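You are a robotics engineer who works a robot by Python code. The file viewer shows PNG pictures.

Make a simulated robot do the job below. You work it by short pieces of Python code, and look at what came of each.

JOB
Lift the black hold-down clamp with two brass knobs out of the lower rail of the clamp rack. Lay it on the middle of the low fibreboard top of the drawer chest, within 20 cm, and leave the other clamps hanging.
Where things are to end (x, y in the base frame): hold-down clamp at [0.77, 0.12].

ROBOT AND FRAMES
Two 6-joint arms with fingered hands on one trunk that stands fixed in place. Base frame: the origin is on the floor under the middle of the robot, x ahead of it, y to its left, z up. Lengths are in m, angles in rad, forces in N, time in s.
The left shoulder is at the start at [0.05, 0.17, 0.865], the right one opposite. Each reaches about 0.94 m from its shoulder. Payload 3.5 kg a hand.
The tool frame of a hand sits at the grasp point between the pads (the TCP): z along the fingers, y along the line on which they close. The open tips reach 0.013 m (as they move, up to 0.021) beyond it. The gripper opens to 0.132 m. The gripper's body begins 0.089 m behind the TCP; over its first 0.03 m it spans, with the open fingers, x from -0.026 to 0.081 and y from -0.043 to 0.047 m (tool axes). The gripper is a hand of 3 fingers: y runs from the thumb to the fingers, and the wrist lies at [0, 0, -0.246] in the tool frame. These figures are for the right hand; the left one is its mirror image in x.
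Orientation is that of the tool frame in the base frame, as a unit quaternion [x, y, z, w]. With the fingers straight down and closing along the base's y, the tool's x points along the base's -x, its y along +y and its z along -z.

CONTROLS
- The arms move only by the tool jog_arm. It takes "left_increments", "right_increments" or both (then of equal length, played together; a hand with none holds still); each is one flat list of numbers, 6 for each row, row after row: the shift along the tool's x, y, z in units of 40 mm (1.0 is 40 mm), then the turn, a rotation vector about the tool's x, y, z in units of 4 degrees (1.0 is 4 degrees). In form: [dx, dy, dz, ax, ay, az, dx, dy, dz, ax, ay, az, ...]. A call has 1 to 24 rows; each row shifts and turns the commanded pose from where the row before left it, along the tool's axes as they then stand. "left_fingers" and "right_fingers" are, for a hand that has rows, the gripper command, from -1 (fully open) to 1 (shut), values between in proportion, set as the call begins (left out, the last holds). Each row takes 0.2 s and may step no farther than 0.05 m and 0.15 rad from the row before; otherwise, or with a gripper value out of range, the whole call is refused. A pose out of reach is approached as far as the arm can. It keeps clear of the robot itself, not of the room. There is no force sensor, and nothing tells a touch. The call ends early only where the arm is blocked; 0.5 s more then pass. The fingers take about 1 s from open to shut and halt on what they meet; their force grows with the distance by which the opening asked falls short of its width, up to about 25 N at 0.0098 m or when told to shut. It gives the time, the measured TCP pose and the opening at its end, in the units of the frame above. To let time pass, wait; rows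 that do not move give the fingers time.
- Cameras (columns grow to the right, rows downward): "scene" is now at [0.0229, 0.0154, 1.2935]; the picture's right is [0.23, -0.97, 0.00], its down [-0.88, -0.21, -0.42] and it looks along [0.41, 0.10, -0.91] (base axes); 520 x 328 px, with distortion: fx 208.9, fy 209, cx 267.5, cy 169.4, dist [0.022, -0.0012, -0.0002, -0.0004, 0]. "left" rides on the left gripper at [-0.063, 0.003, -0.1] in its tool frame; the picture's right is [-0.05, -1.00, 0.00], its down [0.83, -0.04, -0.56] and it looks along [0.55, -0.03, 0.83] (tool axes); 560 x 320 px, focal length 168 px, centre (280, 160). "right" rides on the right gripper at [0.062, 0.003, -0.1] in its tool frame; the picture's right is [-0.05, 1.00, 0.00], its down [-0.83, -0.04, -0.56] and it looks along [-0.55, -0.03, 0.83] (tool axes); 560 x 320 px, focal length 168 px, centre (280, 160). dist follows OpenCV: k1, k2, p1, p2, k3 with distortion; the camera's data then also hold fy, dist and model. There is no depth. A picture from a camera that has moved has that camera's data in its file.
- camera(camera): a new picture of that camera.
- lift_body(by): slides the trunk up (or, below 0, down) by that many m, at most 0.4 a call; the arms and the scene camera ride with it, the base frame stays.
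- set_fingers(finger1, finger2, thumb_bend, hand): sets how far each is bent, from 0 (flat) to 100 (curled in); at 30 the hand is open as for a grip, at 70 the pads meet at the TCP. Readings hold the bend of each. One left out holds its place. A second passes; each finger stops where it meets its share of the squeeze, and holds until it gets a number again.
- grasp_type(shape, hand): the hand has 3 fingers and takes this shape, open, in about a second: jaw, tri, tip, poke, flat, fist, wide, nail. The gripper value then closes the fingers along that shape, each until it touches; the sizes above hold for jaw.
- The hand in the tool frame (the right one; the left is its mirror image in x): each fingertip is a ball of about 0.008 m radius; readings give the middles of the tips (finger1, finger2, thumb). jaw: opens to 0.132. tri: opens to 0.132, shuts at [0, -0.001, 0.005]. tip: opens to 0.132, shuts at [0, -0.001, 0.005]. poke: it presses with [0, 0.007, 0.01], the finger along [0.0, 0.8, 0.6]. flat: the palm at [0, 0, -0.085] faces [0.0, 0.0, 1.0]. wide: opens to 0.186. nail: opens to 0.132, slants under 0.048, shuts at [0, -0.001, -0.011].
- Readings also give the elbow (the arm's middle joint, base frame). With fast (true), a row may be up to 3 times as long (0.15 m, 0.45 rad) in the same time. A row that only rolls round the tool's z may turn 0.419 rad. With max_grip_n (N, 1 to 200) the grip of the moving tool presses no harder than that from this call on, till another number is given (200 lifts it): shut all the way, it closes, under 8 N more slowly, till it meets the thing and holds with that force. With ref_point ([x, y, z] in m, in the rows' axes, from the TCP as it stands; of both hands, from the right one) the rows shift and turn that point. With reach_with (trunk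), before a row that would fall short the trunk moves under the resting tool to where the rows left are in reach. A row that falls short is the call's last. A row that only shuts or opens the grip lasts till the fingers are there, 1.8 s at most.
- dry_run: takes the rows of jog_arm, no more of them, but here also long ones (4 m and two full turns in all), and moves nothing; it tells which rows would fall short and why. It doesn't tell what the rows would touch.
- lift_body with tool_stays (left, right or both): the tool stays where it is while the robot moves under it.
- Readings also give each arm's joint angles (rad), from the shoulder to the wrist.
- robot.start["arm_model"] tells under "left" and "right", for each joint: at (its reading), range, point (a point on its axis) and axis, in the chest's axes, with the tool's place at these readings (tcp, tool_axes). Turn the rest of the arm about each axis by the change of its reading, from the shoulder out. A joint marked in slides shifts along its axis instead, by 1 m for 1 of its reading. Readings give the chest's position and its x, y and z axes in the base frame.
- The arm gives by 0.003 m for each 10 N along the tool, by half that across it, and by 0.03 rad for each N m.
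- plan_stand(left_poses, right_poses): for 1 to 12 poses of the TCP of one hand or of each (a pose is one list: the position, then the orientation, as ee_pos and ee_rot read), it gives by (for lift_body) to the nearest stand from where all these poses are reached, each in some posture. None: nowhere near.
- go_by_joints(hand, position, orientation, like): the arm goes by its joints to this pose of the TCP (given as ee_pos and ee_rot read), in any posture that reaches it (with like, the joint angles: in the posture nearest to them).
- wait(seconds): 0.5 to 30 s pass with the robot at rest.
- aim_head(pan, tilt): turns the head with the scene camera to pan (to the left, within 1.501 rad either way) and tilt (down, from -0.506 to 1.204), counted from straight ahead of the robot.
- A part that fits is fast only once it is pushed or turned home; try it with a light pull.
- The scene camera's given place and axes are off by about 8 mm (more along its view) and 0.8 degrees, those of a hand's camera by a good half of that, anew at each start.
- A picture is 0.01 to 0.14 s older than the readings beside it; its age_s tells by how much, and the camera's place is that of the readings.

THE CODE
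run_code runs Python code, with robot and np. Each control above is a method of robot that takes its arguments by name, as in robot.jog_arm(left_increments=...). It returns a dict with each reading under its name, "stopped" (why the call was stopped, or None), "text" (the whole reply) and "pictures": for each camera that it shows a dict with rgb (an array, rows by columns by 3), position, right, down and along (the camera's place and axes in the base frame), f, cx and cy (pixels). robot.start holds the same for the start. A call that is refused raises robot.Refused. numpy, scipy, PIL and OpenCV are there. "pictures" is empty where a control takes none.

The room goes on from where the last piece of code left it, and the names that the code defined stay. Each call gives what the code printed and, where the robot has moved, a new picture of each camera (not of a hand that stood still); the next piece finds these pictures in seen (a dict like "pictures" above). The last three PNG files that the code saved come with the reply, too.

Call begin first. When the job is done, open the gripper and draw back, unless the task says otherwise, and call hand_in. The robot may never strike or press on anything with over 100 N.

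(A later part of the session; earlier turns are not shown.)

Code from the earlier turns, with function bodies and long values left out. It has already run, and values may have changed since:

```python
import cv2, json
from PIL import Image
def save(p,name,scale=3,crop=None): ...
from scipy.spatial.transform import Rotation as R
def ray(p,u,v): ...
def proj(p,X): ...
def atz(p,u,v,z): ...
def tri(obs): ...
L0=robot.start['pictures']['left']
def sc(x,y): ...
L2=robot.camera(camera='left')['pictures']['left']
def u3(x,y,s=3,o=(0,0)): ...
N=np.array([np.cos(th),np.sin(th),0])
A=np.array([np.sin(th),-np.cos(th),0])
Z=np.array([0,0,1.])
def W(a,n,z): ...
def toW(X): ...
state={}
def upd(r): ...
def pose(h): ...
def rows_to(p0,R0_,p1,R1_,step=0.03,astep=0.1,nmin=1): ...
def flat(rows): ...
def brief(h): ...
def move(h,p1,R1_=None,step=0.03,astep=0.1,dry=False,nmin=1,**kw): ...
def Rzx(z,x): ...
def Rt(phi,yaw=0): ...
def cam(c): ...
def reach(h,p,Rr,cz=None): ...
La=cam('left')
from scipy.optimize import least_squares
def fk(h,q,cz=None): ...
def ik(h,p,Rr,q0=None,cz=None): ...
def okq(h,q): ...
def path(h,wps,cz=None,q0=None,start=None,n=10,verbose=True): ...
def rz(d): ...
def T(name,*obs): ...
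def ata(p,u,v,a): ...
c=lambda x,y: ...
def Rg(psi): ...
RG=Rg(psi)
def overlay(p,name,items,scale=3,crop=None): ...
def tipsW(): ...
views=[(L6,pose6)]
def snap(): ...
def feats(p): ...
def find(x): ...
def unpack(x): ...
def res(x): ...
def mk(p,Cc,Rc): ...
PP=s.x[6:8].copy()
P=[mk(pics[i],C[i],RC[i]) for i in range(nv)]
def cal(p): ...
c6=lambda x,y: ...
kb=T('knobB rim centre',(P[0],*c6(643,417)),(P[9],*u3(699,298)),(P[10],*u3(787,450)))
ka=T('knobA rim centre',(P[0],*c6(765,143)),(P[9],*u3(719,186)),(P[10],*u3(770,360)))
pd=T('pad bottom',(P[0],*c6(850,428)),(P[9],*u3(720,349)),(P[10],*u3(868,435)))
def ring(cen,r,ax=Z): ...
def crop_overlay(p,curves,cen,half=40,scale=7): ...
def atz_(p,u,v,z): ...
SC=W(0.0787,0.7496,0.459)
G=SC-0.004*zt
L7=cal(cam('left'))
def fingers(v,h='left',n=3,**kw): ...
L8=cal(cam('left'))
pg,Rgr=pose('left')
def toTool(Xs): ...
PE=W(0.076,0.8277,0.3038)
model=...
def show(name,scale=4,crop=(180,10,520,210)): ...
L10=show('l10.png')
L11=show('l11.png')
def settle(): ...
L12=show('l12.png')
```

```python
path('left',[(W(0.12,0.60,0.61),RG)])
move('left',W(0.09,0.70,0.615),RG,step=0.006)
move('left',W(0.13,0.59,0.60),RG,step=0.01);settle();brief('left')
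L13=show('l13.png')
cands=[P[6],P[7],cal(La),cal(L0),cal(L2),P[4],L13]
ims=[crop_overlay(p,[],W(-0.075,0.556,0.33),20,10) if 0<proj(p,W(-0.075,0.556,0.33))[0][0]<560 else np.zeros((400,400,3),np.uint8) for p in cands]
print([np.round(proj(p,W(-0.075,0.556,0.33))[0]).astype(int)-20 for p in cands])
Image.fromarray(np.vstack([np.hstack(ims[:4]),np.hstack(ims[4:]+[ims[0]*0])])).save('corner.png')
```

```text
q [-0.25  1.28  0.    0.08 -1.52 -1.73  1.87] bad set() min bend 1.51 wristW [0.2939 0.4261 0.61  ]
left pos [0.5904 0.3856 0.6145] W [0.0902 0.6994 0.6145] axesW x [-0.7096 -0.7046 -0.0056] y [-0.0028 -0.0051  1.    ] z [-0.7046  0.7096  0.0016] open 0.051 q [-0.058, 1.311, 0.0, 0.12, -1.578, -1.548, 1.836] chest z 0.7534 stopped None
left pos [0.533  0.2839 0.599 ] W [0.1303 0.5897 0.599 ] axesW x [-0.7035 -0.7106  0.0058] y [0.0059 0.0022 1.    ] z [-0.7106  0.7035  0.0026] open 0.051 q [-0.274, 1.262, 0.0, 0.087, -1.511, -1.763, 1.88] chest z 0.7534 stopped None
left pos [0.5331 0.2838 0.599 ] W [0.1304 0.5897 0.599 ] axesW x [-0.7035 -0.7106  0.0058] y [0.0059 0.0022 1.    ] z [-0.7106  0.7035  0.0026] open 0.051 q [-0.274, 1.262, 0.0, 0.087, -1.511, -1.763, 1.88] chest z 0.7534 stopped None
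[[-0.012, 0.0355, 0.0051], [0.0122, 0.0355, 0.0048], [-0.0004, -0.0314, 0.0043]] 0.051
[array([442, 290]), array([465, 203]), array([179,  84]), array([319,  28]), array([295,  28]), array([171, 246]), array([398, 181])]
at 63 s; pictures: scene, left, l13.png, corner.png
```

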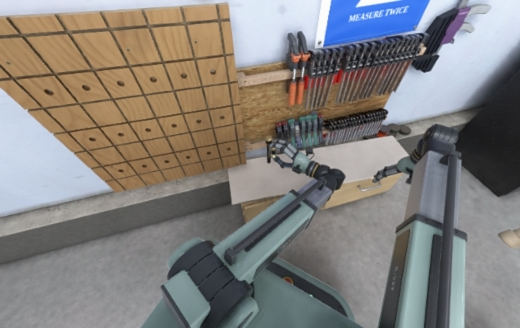

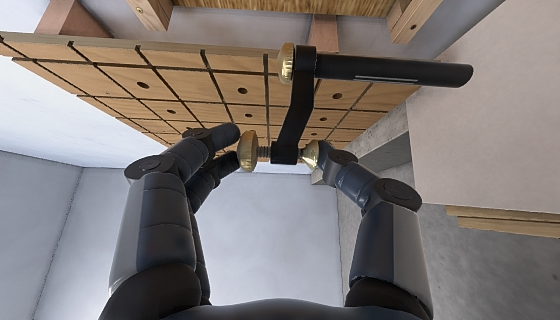

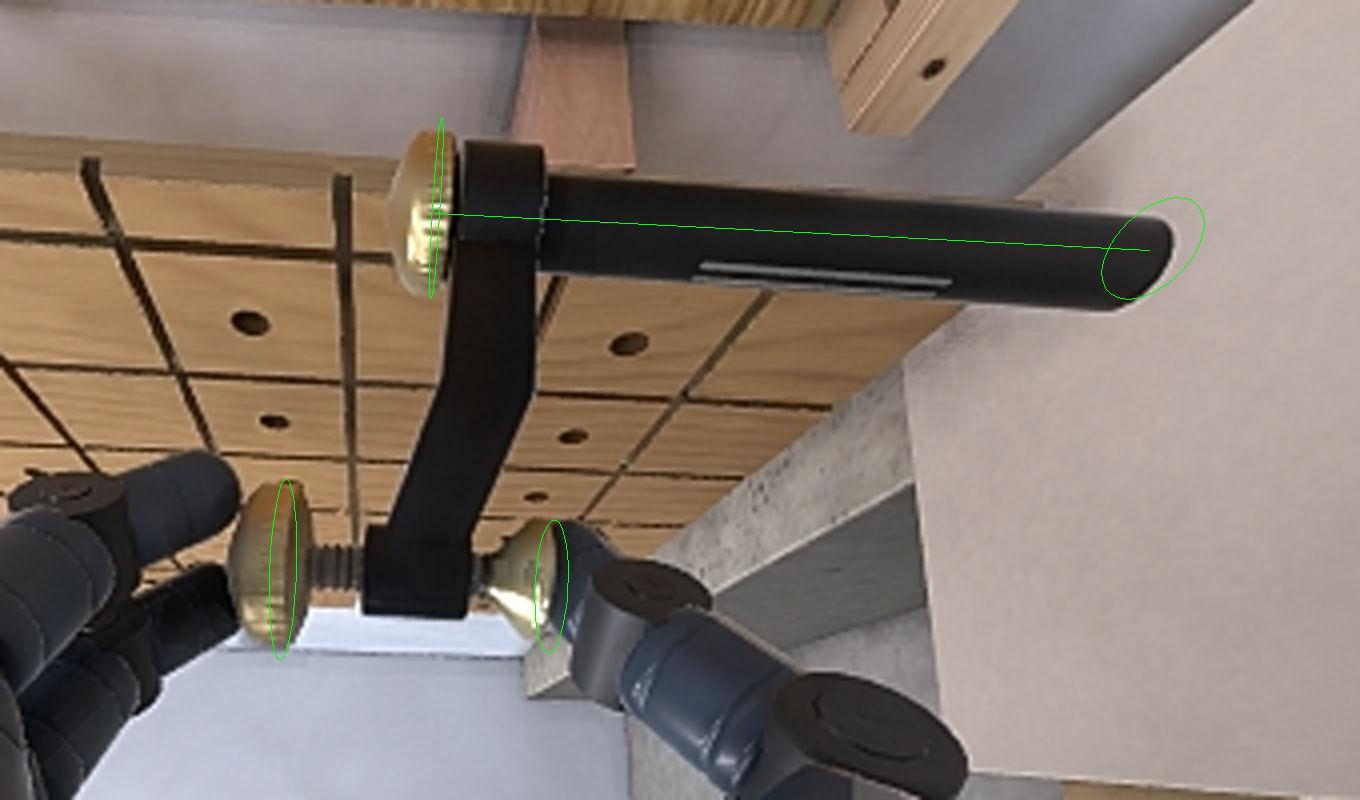

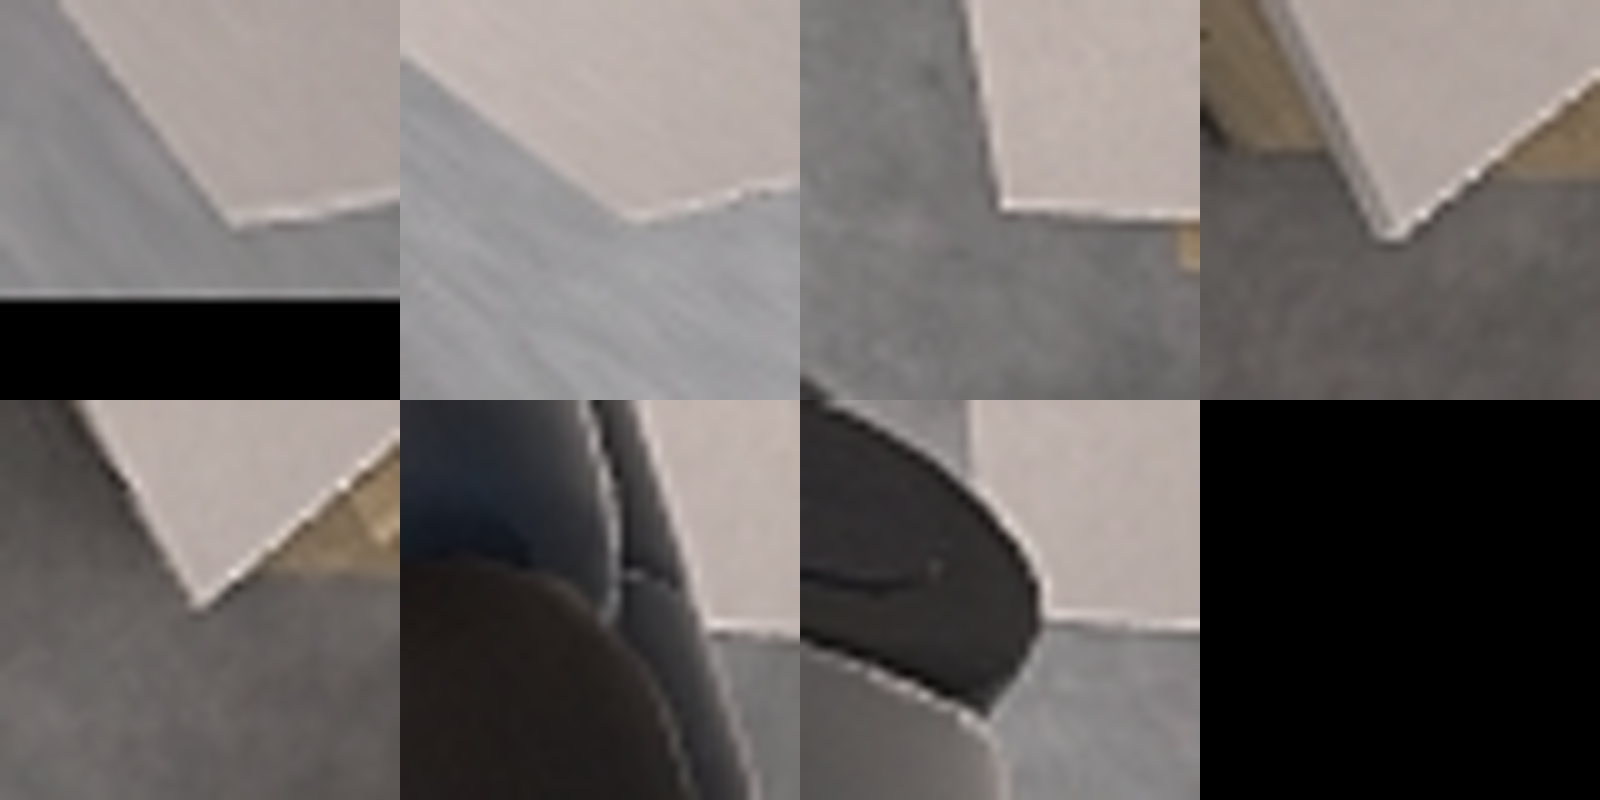

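```python
k=lambda x,y,o:u3(x,y,10,o)
lf=T('LF',(P[6],*k(232,230,(442,290))),(P[7],*k(235,226,(465,203))),(cands[2],*k(201,212,(179,84))),(cands[3],*k(198,240,(319,28))),(cands[4],*k(199,212,(295,28))))
# top edges by sub-pixel edge points in several views, at trial heights
def edge_pts(p,P0,P1,n=40):
    g=cv2.GaussianBlur(p['rgb'].astype(np.float32),(0,0),0.6);out=[]
    a_,b_=proj(p,[P0,P1]);
    for t in np.linspace(0,1,n):
        X=P0+(P1-P0)*t
        if (X-p['position'])@p['along']<0.05:continue
        c=proj(p,X)[0];d=proj(p,X+(P1-P0)*0.01)[0]-c;d/=np.linalg.norm(d);nr=np.array([-d[1],d[0]])
        if not(8<c[0]<552 and 8<c[1]<290):continue
        if (100<c[0]<240 and c[1]>112) or (320<c[0]<450 and c[1]>132):continue
        ss=np.linspace(-6,6,49);q=c+np.outer(ss,nr)
        val=cv2.remap(g,q[:,0].astype(np.float32)[None],q[:,1].astype(np.float32)[None],cv2.INTER_LINEAR)[0]
        gr=np.linalg.norm(val[4:]-val[:-4],axis=1);i=gr.argmax()
        if gr[i]>25: out.append(q[i+2])
    return out
allp=P+[cal(La),L13]
def fit_edge(P0,P1):
    E=[(p,uv_) for p in allp for uv_ in edge_pts(p,P0,P1)]
    rays=[ray(p,*u_) for p,u_ in E];O=np.array([r_[0] for r_ in rays]);D=np.array([r_[1] for r_ in rays])
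    def f(x):
        Xh=O+D*((x[0]-O[:,2])/D[:,2])[:,None]
        return (Xh@N-x[1]-x[2]*(Xh@A))*np.abs(D[:,2])/np.linalg.norm(Xh-O,axis=1)*168
    s_=least_squares(f,[P0[2],P0@N,0],loss='cauchy',f_scale=0.5);return s_.x,len(E),np.median(np.abs(s_.fun))
print('back',fit_edge(W(0.09,0.772,0.33),W(0.4,0.775,0.33)))
print('front',fit_edge(W(-0.07,0.553,0.33),W(0.5,0.553,0.33)))
print('target',toW([0.77,0.12,0]))
```

```text
LF [-0.0769  0.5533  0.3286] [[np.float64(0.2), np.float64(0.3)], [np.float64(-0.5), np.float64(-0.5)], [np.float64(-0.1), np.float64(-0.1)], [np.float64(0.3), np.float64(-0.8)], [np.float64(0.1), np.float64(0.7)]]
back (array([0.3806, 0.7528, 0.047 ]), 14, np.float64(0.18309926138731314))
front (array([ 0.3263,  0.5527, -0.003 ]), 84, np.float64(0.1668092497649455))
target [0.4088 0.6634 0.    ]
at 63 s; pictures: none, as the robot has not moved
```

```python
for z in (0.325,0.33,0.335,0.34):
    print(z,atz_(P[9],*u3(900,347),z),atz_(P[9],*u3(1500,380),z),atz_(P[10],*u3(1100,0),z),atz_(P[10],*u3(965,325),z),atz_(P[0],*c6(1498,17),z),atz_(P[0],*c6(1150,380),z))
allp=P+[cal(La),L7,L8,L10,L11,L12,L13]
for n0 in (0.775,0.785,0.795):
    print('back',fit_edge(W(0.09,n0,0.33),W(0.4,n0,0.33)))
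```

```text
0.325 [0.1871 0.8065 0.325 ] [0.6532 0.802  0.325 ] [0.2577 0.8052 0.325 ] [0.0962 0.8075 0.325 ] [0.1369 0.8059 0.325 ] [0.0102 0.8049 0.325 ]
0.33 [0.1864 0.8041 0.33  ] [0.646  0.7997 0.33  ] [0.2576 0.8009 0.33  ] [0.0994 0.8031 0.33  ] [0.1415 0.8005 0.33  ] [0.0195 0.7995 0.33  ]
0.335 [0.1857 0.8017 0.335 ] [0.6387 0.7974 0.335 ] [0.2576 0.7966 0.335 ] [0.1026 0.7988 0.335 ] [0.1461 0.7951 0.335 ] [0.0288 0.7941 0.335 ]
0.34 [0.185  0.7993 0.34  ] [0.6314 0.795  0.34  ] [0.2575 0.7923 0.34  ] [0.1058 0.7944 0.34  ] [0.1506 0.7896 0.34  ] [0.0381 0.7887 0.34  ]
back (array([0.3819, 0.7514, 0.0512]), 14, np.float64(0.1522200928267508))
back (array([0.379 , 0.7482, 0.0721]), 22, np.float64(0.294502859499767))
back (array([ 0.3288,  0.8033, -0.0046]), 204, np.float64(0.12814196231487351))
at 63 s; pictures: none, as the robot has not moved
```

```python
ZT=0.329
solid=np.vstack([model[0],model[1],model[2],model[4]])
def tipR(rho,hd): return R.from_rotvec(Z*np.radians(hd))*R.from_rotvec(-N*np.radians(rho)*SG)*RG
SG=1
if toW(tipR(45,0).apply(toTool(PE)))[0]<toW(tipR(0,0).apply(toTool(PE)))[0]: SG=-1
def stage(rho,clear=0.012):
    f=rho/90;Rr=tipR(rho,-20*min(1,f*1.5))
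    z=ZT+clear-Rr.apply(solid)[:,2].min()
    return W(0.15+0.195*f,0.60+0.03*f,z),Rr
for rho in range(0,91,15):
    p_,R_=stage(rho);print(rho,'tcp',toW(p_),'post end',toW(p_+R_.apply(toTool(PE))),'knobA',toW(p_+R_.apply(toTool(W(*ka)))),'z',toW(R_.apply([0,0,1])))
path('left',[stage(r_) for r_ in range(0,91,15)])
def follow(h,wps,**kw):
    p0,R0_=pose(h);rows=[]
    for p1,R1_ in wps:
        rows+=rows_to(p0,R0_,p1,R1_,kw.get('step',0.008),kw.get('astep',0.04));p0,R0_=p1,R1_
    for i in range(0,len(rows),24):
        r=upd(robot.jog_arm(**{h+'_increments':flat(rows[i:i+24])}))
        if r['stopped']: print('STOPPED',r['stopped']);break
    settle();brief(h)
```

```text
0 tcp [0.15   0.6    0.4963] post end [0.145  0.6799 0.341 ] knobA [0.1451 0.6796 0.4926] z [-0.7071  0.7071  0.    ]
15 tcp [0.1825 0.605  0.4947] post end [0.2247 0.6816 0.3435] knobA [0.1856 0.6846 0.4899] z [-0.6188  0.7639 -0.183 ]
30 tcp [0.215  0.61   0.4827] post end [0.3011 0.676  0.3458] knobA [0.2264 0.6888 0.477 ] z [-0.4803  0.8027 -0.3536]
45 tcp [0.2475 0.615  0.461 ] post end [0.3708 0.6647 0.3477] knobA [0.2673 0.6921 0.4549] z [-0.3     0.8124 -0.5   ]
60 tcp [0.28   0.62   0.4312] post end [0.4314 0.65   0.3492] knobA [0.3079 0.6945 0.425 ] z [-0.0904  0.7854 -0.6124]
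75 tcp [0.3125 0.625  0.3952] post end [0.4796 0.6493 0.3502] knobA [0.3419 0.699  0.3894] z [ 0.0699  0.7271 -0.683 ]
90 tcp [0.345  0.63   0.3619] post end [0.5182 0.652  0.357 ] knobA [0.3757 0.7035 0.357 ] z [ 0.2418  0.6645 -0.7071]
q [-0.28  1.1   0.    0.15 -1.48 -1.75  2.05] bad set() min bend 1.75 wristW [0.3239 0.4261 0.4963]
q [-0.31  1.17  0.    0.13 -1.35 -1.61  2.17] bad set() min bend 1.61 wristW [0.3347 0.4171 0.5397]
q [-0.31  1.22  0.    0.12 -1.23 -1.44  2.28] bad set() min bend 1.44 wristW [0.3331 0.4125 0.5697]
q [-0.3   1.24  0.    0.1  -1.12 -1.23  2.38] bad set() min bend 1.23 wristW [0.3213 0.4151 0.584 ]
q [-0.25  1.23  0.    0.1  -0.99 -0.98  2.44] bad set() min bend 0.98 wristW [0.3022 0.4268 0.5818]
q [-0.21  1.2   0.    0.11 -0.86 -0.78  2.54] bad set() min bend 0.78 wristW [0.2953 0.4461 0.5632]
q [-0.17  1.16  0.    0.12 -0.72 -0.57  2.6 ] bad set() min bend 0.57 wristW [0.2855 0.4665 0.5359]
at 63 s; pictures: none, as the robot has not moved
```

```python
follow('left',[stage(0,0.015),stage(15,0.014),stage(30)])
L14=show('l14.png')
```

```text
left pos [0.6039 0.2332 0.483 ] W [0.2149 0.6107 0.483 ] axesW x [-0.7255 -0.5873 -0.3588] y [-0.4939  0.0814  0.8657] z [-0.4792  0.8053 -0.3491] open 0.0509 q [-0.314, 1.223, 0.0, 0.117, -1.236, -1.44, 2.288] chest z 0.7534 stopped None
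[[-0.012, 0.0355, 0.0051], [0.0122, 0.0355, 0.0048], [-0.0004, -0.0314, 0.0043]] 0.0509
at 70 s; pictures: scene, left, l14.png
```

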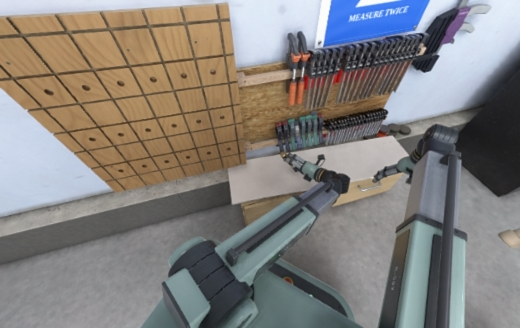

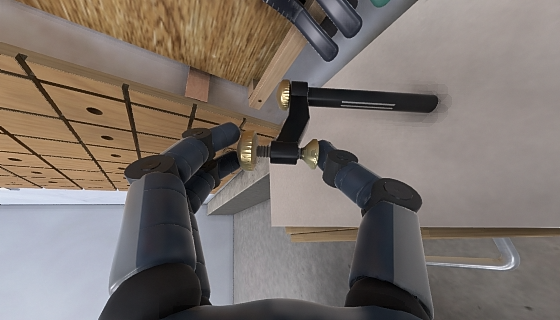

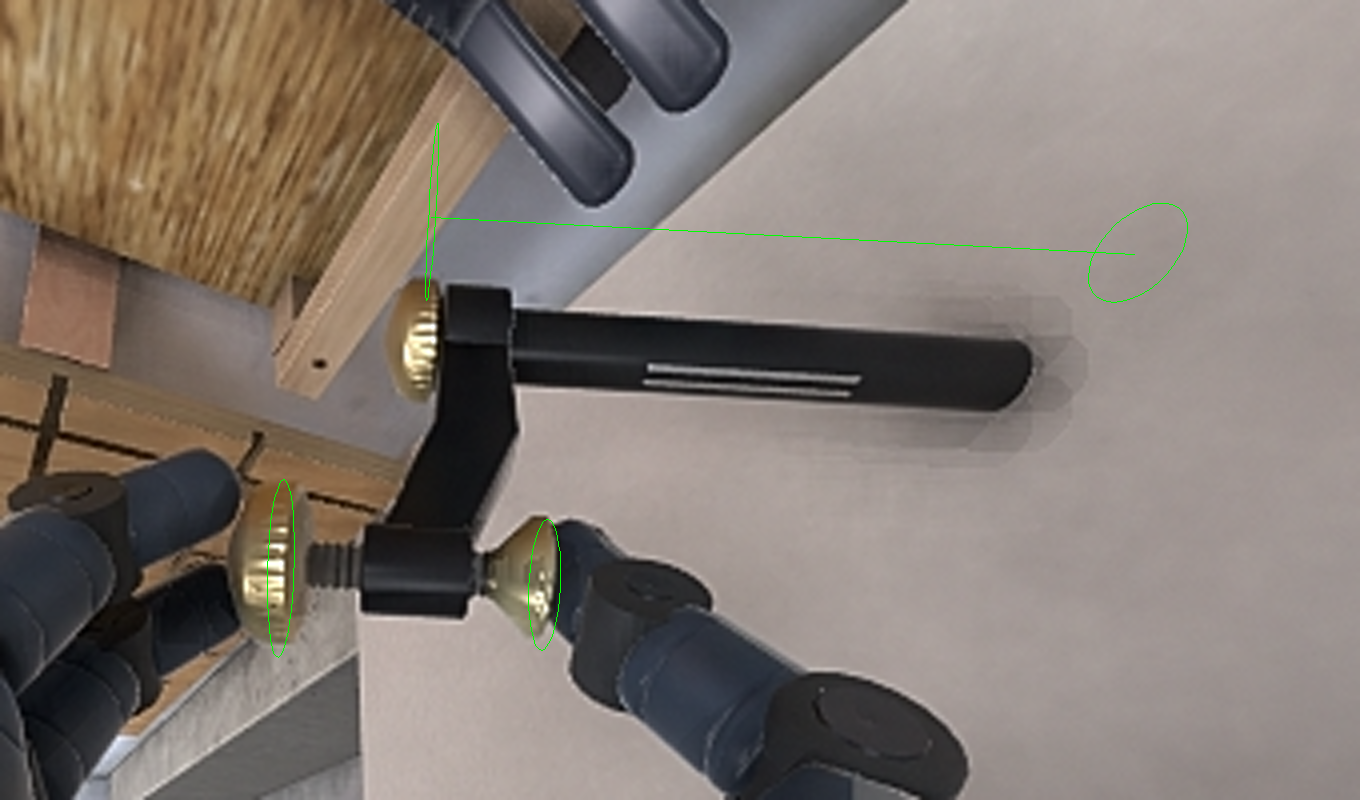

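```python
def camT(p,ps=None):
    # camera in the tool frame (fixed mount)
    return p
# average camera-in-tool from all calibrated views
cs=[];rs=[]
for pic,(pp,RR) in views:
    q=cal(pic);cs.append(RR.inv().apply(q['position']-pp));rs.append((RR.inv()*R.from_matrix(np.stack([q['right'],q['down'],q['along']],1))).as_quat())
CT=np.mean(cs,0);RT=R.from_quat(rs).mean();M_=RT.as_matrix()
TC=dict(position=CT,right=M_[:,0],down=M_[:,1],along=M_[:,2],f=168.5,cx=280+PP[0],cy=160+PP[1])
print(CT,np.std(cs,0))
keys=np.array([toTool(W(*kb)),toTool(W(*pd)),toTool(W(*ka)),toTool(PE)]);S0t=toTool(SC)
c4=lambda x,y:u3(x,y,4,(180,10))
def fitclamp(obs,x0=np.zeros(6)):
    def tf(x,Xs): return R.from_rotvec(x[3:]).apply(Xs-S0t)+S0t+x[:3]
    f=lambda x:np.r_[(proj(TC,tf(x,keys))-obs).ravel()/0.6,x[:3]/0.0015]
    s_=least_squares(f,x0);print('shift',s_.x[:3],'rot deg',np.degrees(s_.x[3:]),'res',np.round(s_.fun[:8]*0.6,1));return s_.x,(lambda Xs:tf(s_.x,Xs))
x13,tf13=fitclamp(np.array([c4(280,564),c4(538,578),c4(432,212),c4(1126,263)]))
x14,tf14=fitclamp(np.array([c4(278,564),c4(538,578),c4(425,341),c4(998,375)]))
pp,RR=pose('left')
for nm,Xt in zip(['knobB','pad','knobA','post end'],tf14(keys)):print(nm,toW(pp+RR.apply(Xt)))
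print('lowest',(pp+RR.apply(tf14(solid)))[:,2].min())
```

```text
[-0.0629  0.0027 -0.1009] [0.0008 0.0008 0.0011]
shift [ 0.0012 -0.0005  0.0007] rot deg [-0.1782  0.003   1.0131] res [-0.3 -0.7  0.4  0.7 -0.   0.1 -0.1 -0.2]
shift [ 0.0013 -0.0004  0.0011] rot deg [ 0.3683 25.7871  0.5806] res [ 0.2 -0.9  0.4  0.7 -1.2  0.1  0.3  0. ]
knobB [0.2016 0.6157 0.4997]
pad [0.2244 0.6101 0.458 ]
knobA [0.1955 0.6859 0.4592]
post end [0.2699 0.6721 0.3279]
lowest 0.3231246006026186
at 70 s; pictures: none, as the robot has not moved
```

```python
pr,Rr_=pose('right')
move('right',pr+0.17*Z,Rr_,step=0.02)
Et=tf14(keys)[3];solid14=tf14(solid)
pp,RR=pose('left');E0=pp+RR.apply(Et);low0=(pp+RR.apply(solid14))[:,2].min()
def about_end(Rr,E,low):
    p=E-Rr.apply(Et);p[2]+=low-(p+Rr.apply(solid14))[:,2].min();return p,Rr
wps=[about_end(tipR(22,-10),E0,low0+0.0005),about_end(tipR(15,-10),E0,low0+0.002),about_end(tipR(7,-10),E0,low0+0.008),about_end(tipR(0,-10),E0,low0+0.02)]
for w_ in wps:print(toW(w_[0]))
path('left',wps)
follow('left',wps,step=0.006,astep=0.035)
L15=show('l15.png')
```

```text
right pos [ 0.6481 -0.1752  0.7062] W [0.5541 0.379  0.7062] axesW x [-0.6494 -0.7604  0.    ] y [-0.7604  0.6494 -0.002 ] z [ 0.0015 -0.0013 -1.    ] open 0.132 q [0.007, 1.89, 0.0, 0.209, 0.0, -1.892, -1.58] chest z 0.7534 stopped None
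[0.2369 0.6078 0.4873]
[0.2563 0.6044 0.4891]
[0.2785 0.6005 0.4925]
[0.2975 0.5971 0.4997]
q [-0.35  1.21  0.    0.15 -1.3  -1.53  2.22] bad set() min bend 1.45 wristW [0.3656 0.4085 0.5525]
q [-0.38  1.19  0.    0.17 -1.36 -1.6   2.15] bad set() min bend 1.54 wristW [0.3916 0.4039 0.5342]
q [-0.41  1.17  0.    0.2  -1.43 -1.68  2.07] bad set() min bend 1.61 wristW [0.4183 0.3992 0.5137]
q [-0.43  1.16  0.    0.22 -1.5  -1.73  1.98] bad set() min bend 1.68 wristW [0.4386 0.3956 0.4997]
left pos [0.6468 0.1617 0.5009] W [0.2971 0.5968 0.5009] axesW x [-0.818  -0.5753  0.0037] y [0.0003 0.006  1.    ] z [-0.5753  0.8179 -0.0047] open 0.0509 q [-0.431, 1.168, 0.0, 0.222, -1.496, -1.733, 1.977] chest z 0.7534 stopped None
[[-0.012, 0.0355, 0.0051], [0.0122, 0.0355, 0.0048], [-0.0004, -0.0314, 0.0043]] 0.0509
at 78 s; pictures: scene, right, left, l15.png
```

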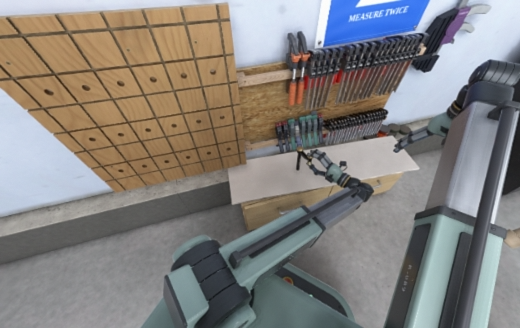

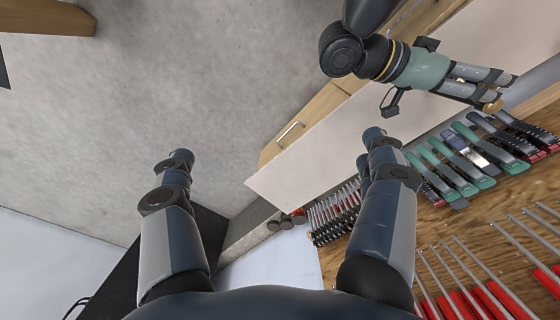

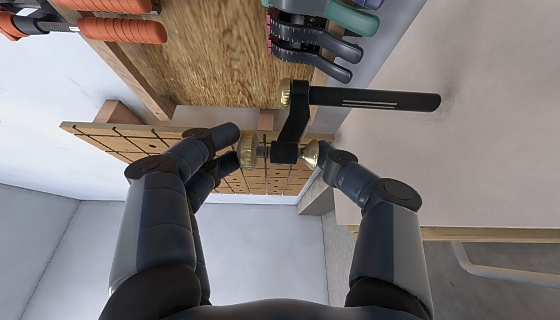

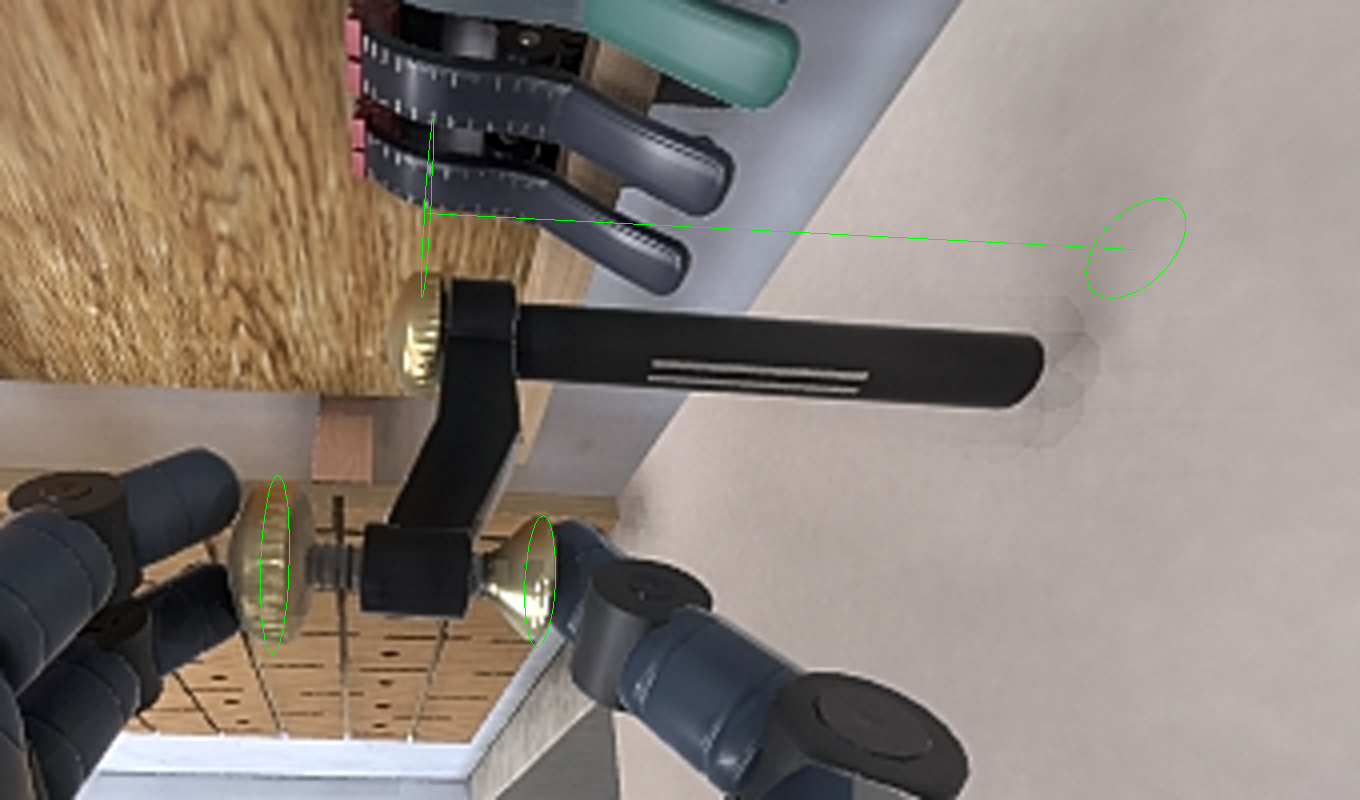

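```python
x15,tf15=fitclamp(np.array([c4(278,564),c4(538,578),c4(428,333),c4(1010,371)]))
St=S0t+x15[:3]
Pc=PE-0.0095*A-SC
solidC=pg+Rgr.apply(solid)-SC
HD=-25
EP=W(0.495,0.635,0)
def lay(rho,psi,zc):
    Q=R.from_rotvec(Z*np.radians(HD))*R.from_rotvec(-N*np.radians(rho)*SG)
    Rr=Q*R.from_rotvec(Z*np.radians(psi-45))*RG
    Sx=EP+zc*Z-Q.apply(Pc)
    return Sx-Rr.apply(St),Rr,Sx,Q
plan=[(0,20,0.345),(0,20,0.329),(10,20,0.328),(20,20,0.328),(30,20,0.328),(40,23,0.329),(50,30,0.329),(60,38,0.329),(70,46,0.329),(80,53,0.329),(87.5,55,0.329)]
for pl in plan:
    p_,R_,Sx,Q=lay(*pl);print(pl,'screw',toW(Sx),'knobA',toW(Sx+Q.apply(W(*ka)-SC)),'low',round((Sx+Q.apply(solidC))[:,2].min(),4),'wrist',p_-0.246*R_.apply([0,0,1]))
print('COM approx',Sx+Q.apply(W(0.077,0.81,0.41)-SC))
path('left',[lay(*pl)[:2] for pl in plan])
```

```text
shift [ 0.0013 -0.0004  0.001 ] rot deg [ 0.8041 24.1764  0.8272] res [ 0.2 -1.1  0.4  1.  -1.1  0.2  0.3 -0.1]
(0, 20, 0.345) screw [0.4731 0.5591 0.5002] knobA [0.5034 0.6304 0.4965] low 0.345 wrist [ 0.5295 -0.1431  0.5005]
(0, 20, 0.329) screw [0.4731 0.5591 0.4842] knobA [0.5034 0.6304 0.4805] low 0.329 wrist [ 0.5295 -0.1431  0.4845]
(10, 20, 0.328) screw [0.4485 0.5705 0.483 ] knobA [0.4794 0.6415 0.4789] low 0.328 wrist [ 0.5218 -0.1156  0.4983]
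(20, 20, 0.328) screw [0.4243 0.5818 0.478 ] knobA [0.4559 0.6525 0.4737] low 0.328 wrist [ 0.5137 -0.0861  0.508 ]
(30, 20, 0.328) screw [0.4012 0.5925 0.4685] knobA [0.4335 0.6629 0.464 ] low 0.328 wrist [ 0.5051 -0.0554  0.5122]
(40, 23, 0.329) screw [0.38   0.6024 0.4557] knobA [0.4131 0.6725 0.4512] low 0.329 wrist [ 0.5037 -0.0321  0.5196]
(50, 30, 0.329) screw [0.3613 0.6111 0.4381] knobA [0.3951 0.6809 0.4337] low 0.329 wrist [ 0.5129 -0.0136  0.535 ]
(60, 38, 0.329) screw [0.3457 0.6184 0.4172] knobA [0.3801 0.6878 0.413 ] low 0.329 wrist [0.5263 0.0118 0.5517]
(70, 46, 0.329) screw [0.3336 0.6241 0.3935] knobA [0.3686 0.6932 0.3898] low 0.329 wrist [0.5412 0.0461 0.5637]
(80, 53, 0.329) screw [0.3254 0.6279 0.368 ] knobA [0.361  0.6968 0.3647] low 0.329 wrist [0.554  0.0871 0.5656]
(87.5, 55, 0.329) screw [0.322  0.6295 0.348 ] knobA [0.3579 0.6982 0.3452] low 0.329 wrist [0.5529 0.1176 0.5535]
COM approx [0.759  0.1331 0.3441]
q [-0.58  1.15  0.    0.21 -1.73 -1.23  2.02] bad set() min bend 1.23 wristW [0.4526 0.3097 0.5005]
q [-0.58  1.13  0.    0.21 -1.74 -1.24  2.04] bad set() min bend 1.23 wristW [0.4526 0.3097 0.4845]
q [-0.54  1.14  0.    0.19 -1.69 -1.17  2.18] bad set() min bend 1.17 wristW [0.4268 0.3217 0.4983]
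q [-0.5   1.14  0.    0.16 -1.66 -1.1   2.33] bad set() min bend 1.10 wristW [0.399  0.3347 0.508 ]
q [-0.46  1.13  0.    0.14 -1.64 -1.02  2.49] bad set() min bend 1.02 wristW [0.3702 0.3482 0.5122]
q [-0.42  1.13  0.    0.13 -1.56 -0.96  2.59] bad set() min bend 0.96 wristW [0.3516 0.3622 0.5196]
q [-0.38  1.16  0.    0.12 -1.38 -0.92  2.61] bad set() min bend 0.92 wristW [0.3435 0.3812 0.535 ]
q [-0.32  1.19  0.    0.12 -1.15 -0.87  2.55] bad set() min bend 0.87 wristW [0.3328 0.4079 0.5517]
q [-0.25  1.21  0.    0.12 -0.88 -0.81  2.44] bad set() min bend 0.81 wristW [0.3164 0.4414 0.5637]
q [-0.16  1.22  0.    0.12 -0.59 -0.75  2.29] bad set() min bend 0.75 wristW [0.2936 0.4779 0.5656]
q [-0.1   1.19  0.    0.12 -0.4  -0.67  2.18] bad set() min bend 0.67 wristW [0.2697 0.4968 0.5535]
at 78 s; pictures: none, as the robot has not moved
```

```python
follow('left',[lay(*plan[0])[:2]],step=0.008,astep=0.035)
follow('left',[lay(*pl)[:2] for pl in plan[1:6]],step=0.005,astep=0.035)
L16=show('l16.png')
```

```text
left pos [ 0.7285 -0.0012  0.4998] W [0.474  0.5532 0.4998] axesW x [-0.9961  0.0879 -0.0032] y [-0.0032  0.0002  1.    ] z [0.0879 0.9961 0.    ] open 0.0509 q [-0.581, 1.154, 0.0, 0.206, -1.726, -1.234, 2.018] chest z 0.7534 stopped None
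left pos [0.7031 0.0993 0.4589] W [0.3811 0.5991 0.4589] axesW x [-0.8041 -0.0597 -0.5914] y [-0.5833  0.2709  0.7658] z [ 0.1145  0.9608 -0.2526] open 0.0509 q [-0.419, 1.134, 0.0, 0.129, -1.559, -0.955, 2.587] chest z 0.7534 stopped None
[[-0.012, 0.0355, 0.0051], [0.0122, 0.0355, 0.0048], [-0.0004, -0.0314, 0.0043]] 0.0509
at 90 s; pictures: scene, left, l16.png
```

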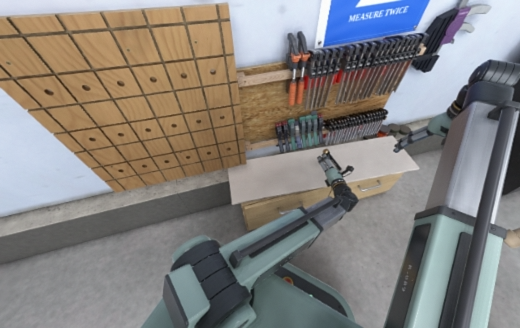

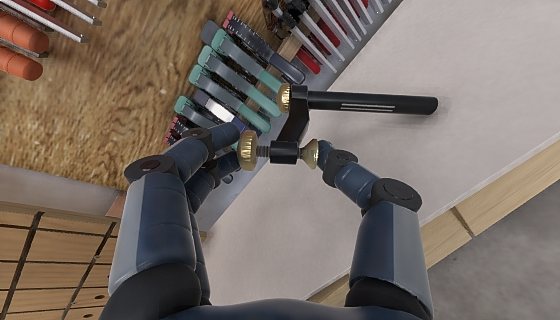

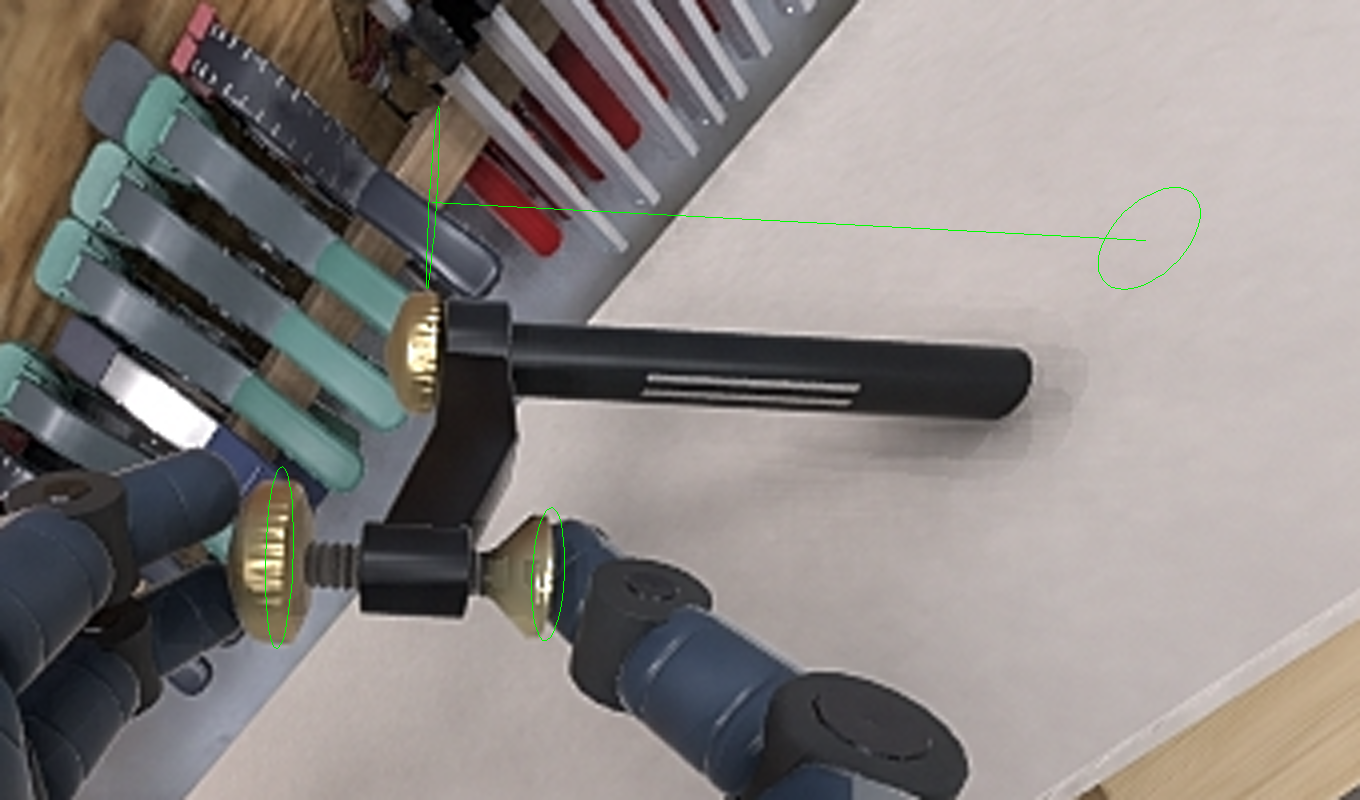

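```python
def report(obs):
    x_,tf_=fitclamp(np.array([c4(*o) for o in obs]),x15);pp,RR=pose('left')
    for nm,Xt in zip(['knobB','pad','knobA','post end'],tf_(keys)):print(nm,toW(pp+RR.apply(Xt)))
    print('lowest',[round((pp+RR.apply(tf_(model[i])))[:,2].min(),4) for i in (0,2,1,4)],'tips low',[round(t[2]-0.008,4) for t in tipsW()])
report([(278,564),(538,578),(424,352),(998,383)])
follow('left',[lay(*pl)[:2] for pl in plan[6:10]],step=0.005,astep=0.035)
model_show=model
L17=show('l17.png')
R17=cam('right');save(R17,'r17.png',6,(340,40,540,200))
```

```text
shift [ 0.0012 -0.0003  0.0009] rot deg [ 0.9582 28.1171  0.2806] res [ 0.1 -0.8  0.4  0.7 -0.8  0.2  0.2 -0.1]
knobB [0.3684 0.6094 0.4737]
pad [0.3951 0.595  0.4367]
knobA [0.4082 0.6746 0.446 ]
post end [0.4963 0.6314 0.3305]
lowest [np.float64(0.4634), np.float64(0.4289), np.float64(0.4356), np.float64(0.3243)] tips low [np.float64(0.4839), np.float64(0.4697), np.float64(0.426)]
left pos [0.6873 0.1598 0.3749] W [0.3249 0.6264 0.3749] axesW x [-0.436  -0.6765 -0.5935] y [-0.8899  0.4222  0.1725] z [ 0.1339  0.6034 -0.7861] open 0.051 q [-0.162, 1.222, 0.0, 0.124, -0.583, -0.752, 2.278] chest z 0.7534 stopped None
[[-0.0131, 0.0364, 0.0052], [0.0122, 0.0355, 0.0048], [-0.0004, -0.0314, 0.0043]] 0.051
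at 97 s; pictures: scene, left, l17.png, r17.png
```

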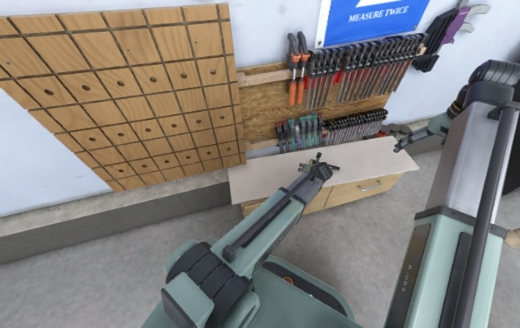

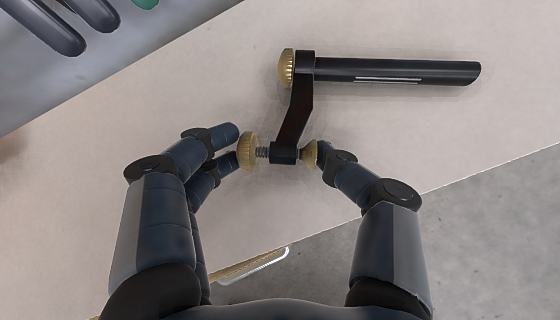

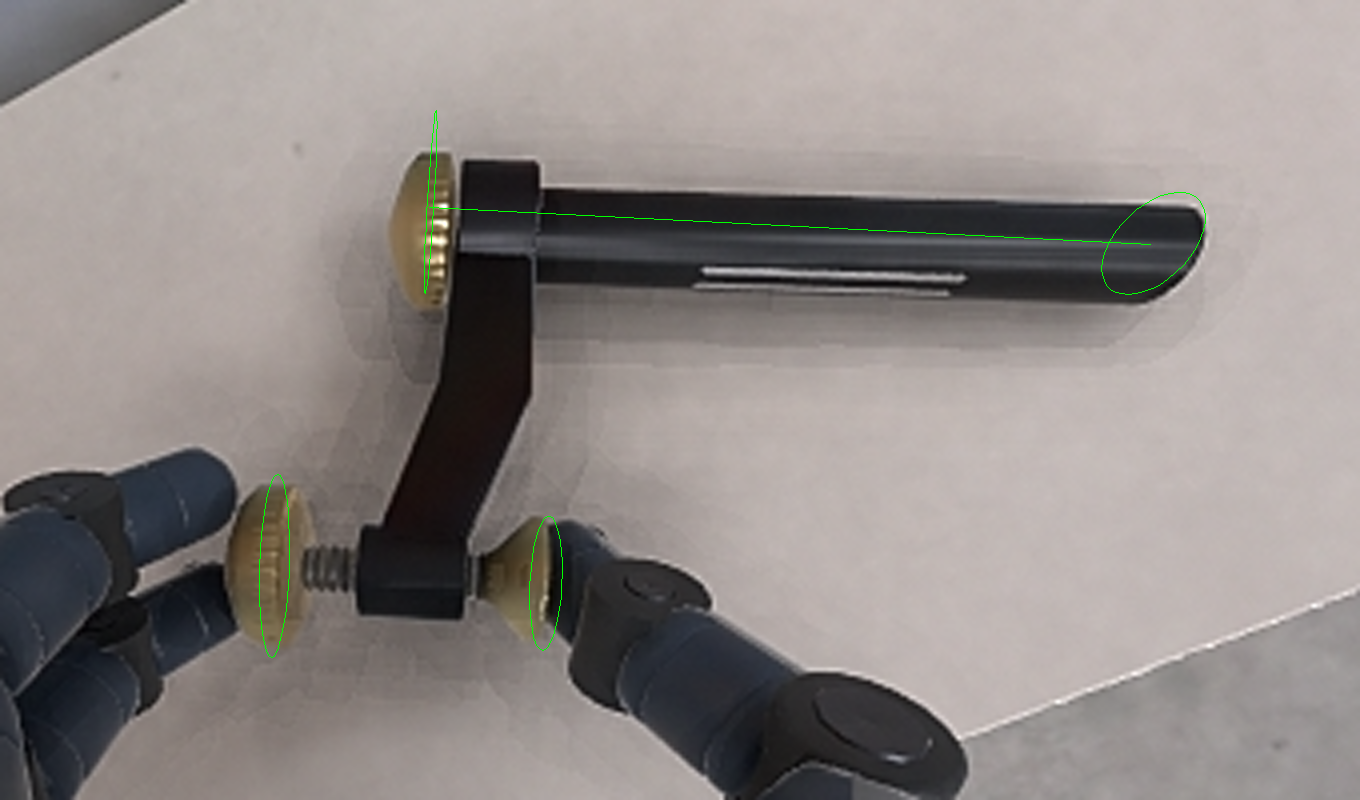

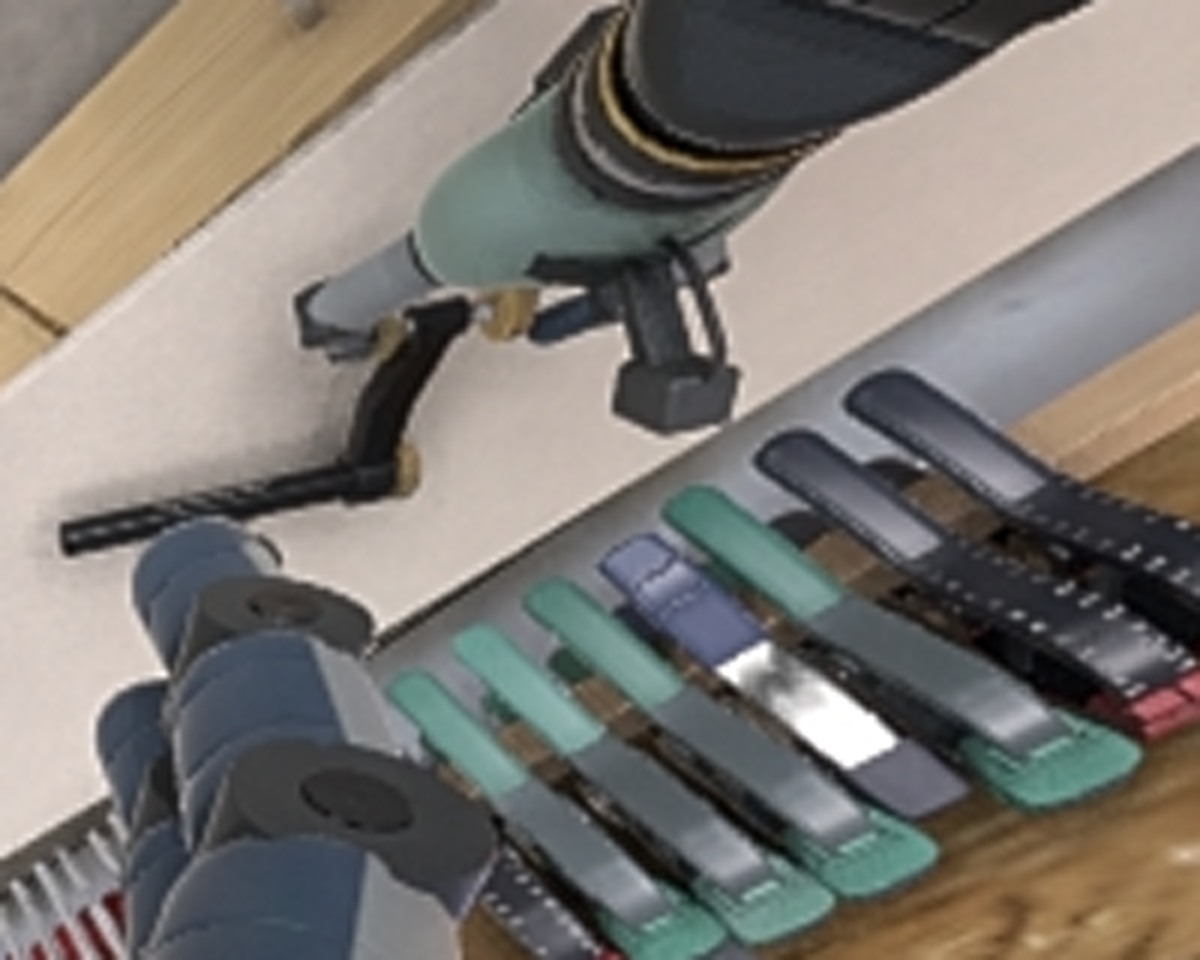

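```python
report([(275,565),(536,579),(433,230),(1155,255)])
p_,R_,Sx,Q=lay(87.5,55,0.329)
print('planned tips low',[round((p_+R_.apply(t))[2]-0.008,4) for t in state['left_fingertips']],toW(Sx))
follow('left',[(p_+0.003*Z,R_)],step=0.003,astep=0.02)
L18=show('l18.png')
R18=cam('right');save(R18,'r18.png',6,(340,40,540,200))
```

```text
shift [0.0011 0.0004 0.0003] rot deg [ 2.8367  3.6956 -1.0344] res [-0.  -0.6  0.4  0.6 -0.3  0.   0.  -0.1]
knobB [0.3052 0.6377 0.3745]
pad [0.3473 0.6159 0.3678]
knobA [0.3589 0.6947 0.3529]
post end [0.4941 0.6287 0.3342]
lowest [np.float64(0.3586), np.float64(0.3559), np.float64(0.337), np.float64(0.3248)] tips low [np.float64(0.3769), np.float64(0.362), np.float64(0.3583)]
planned tips low [np.float64(0.349), np.float64(0.3348), np.float64(0.3395)] [0.322  0.6295 0.348 ]
left pos [0.6863 0.1649 0.3537] W [0.3203 0.629  0.3537] axesW x [-0.384  -0.7256 -0.5709] y [-0.9016  0.4279  0.0626] z [ 0.1989  0.5388 -0.8186] open 0.0509 q [-0.11, 1.199, 0.0, 0.124, -0.424, -0.682, 2.187] chest z 0.7535 stopped None
[[-0.0123, 0.0356, 0.0046], [0.0122, 0.0355, 0.0048], [-0.0004, -0.0314, 0.0043]] 0.0509
at 100 s; pictures: scene, left, l18.png, r18.png
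```

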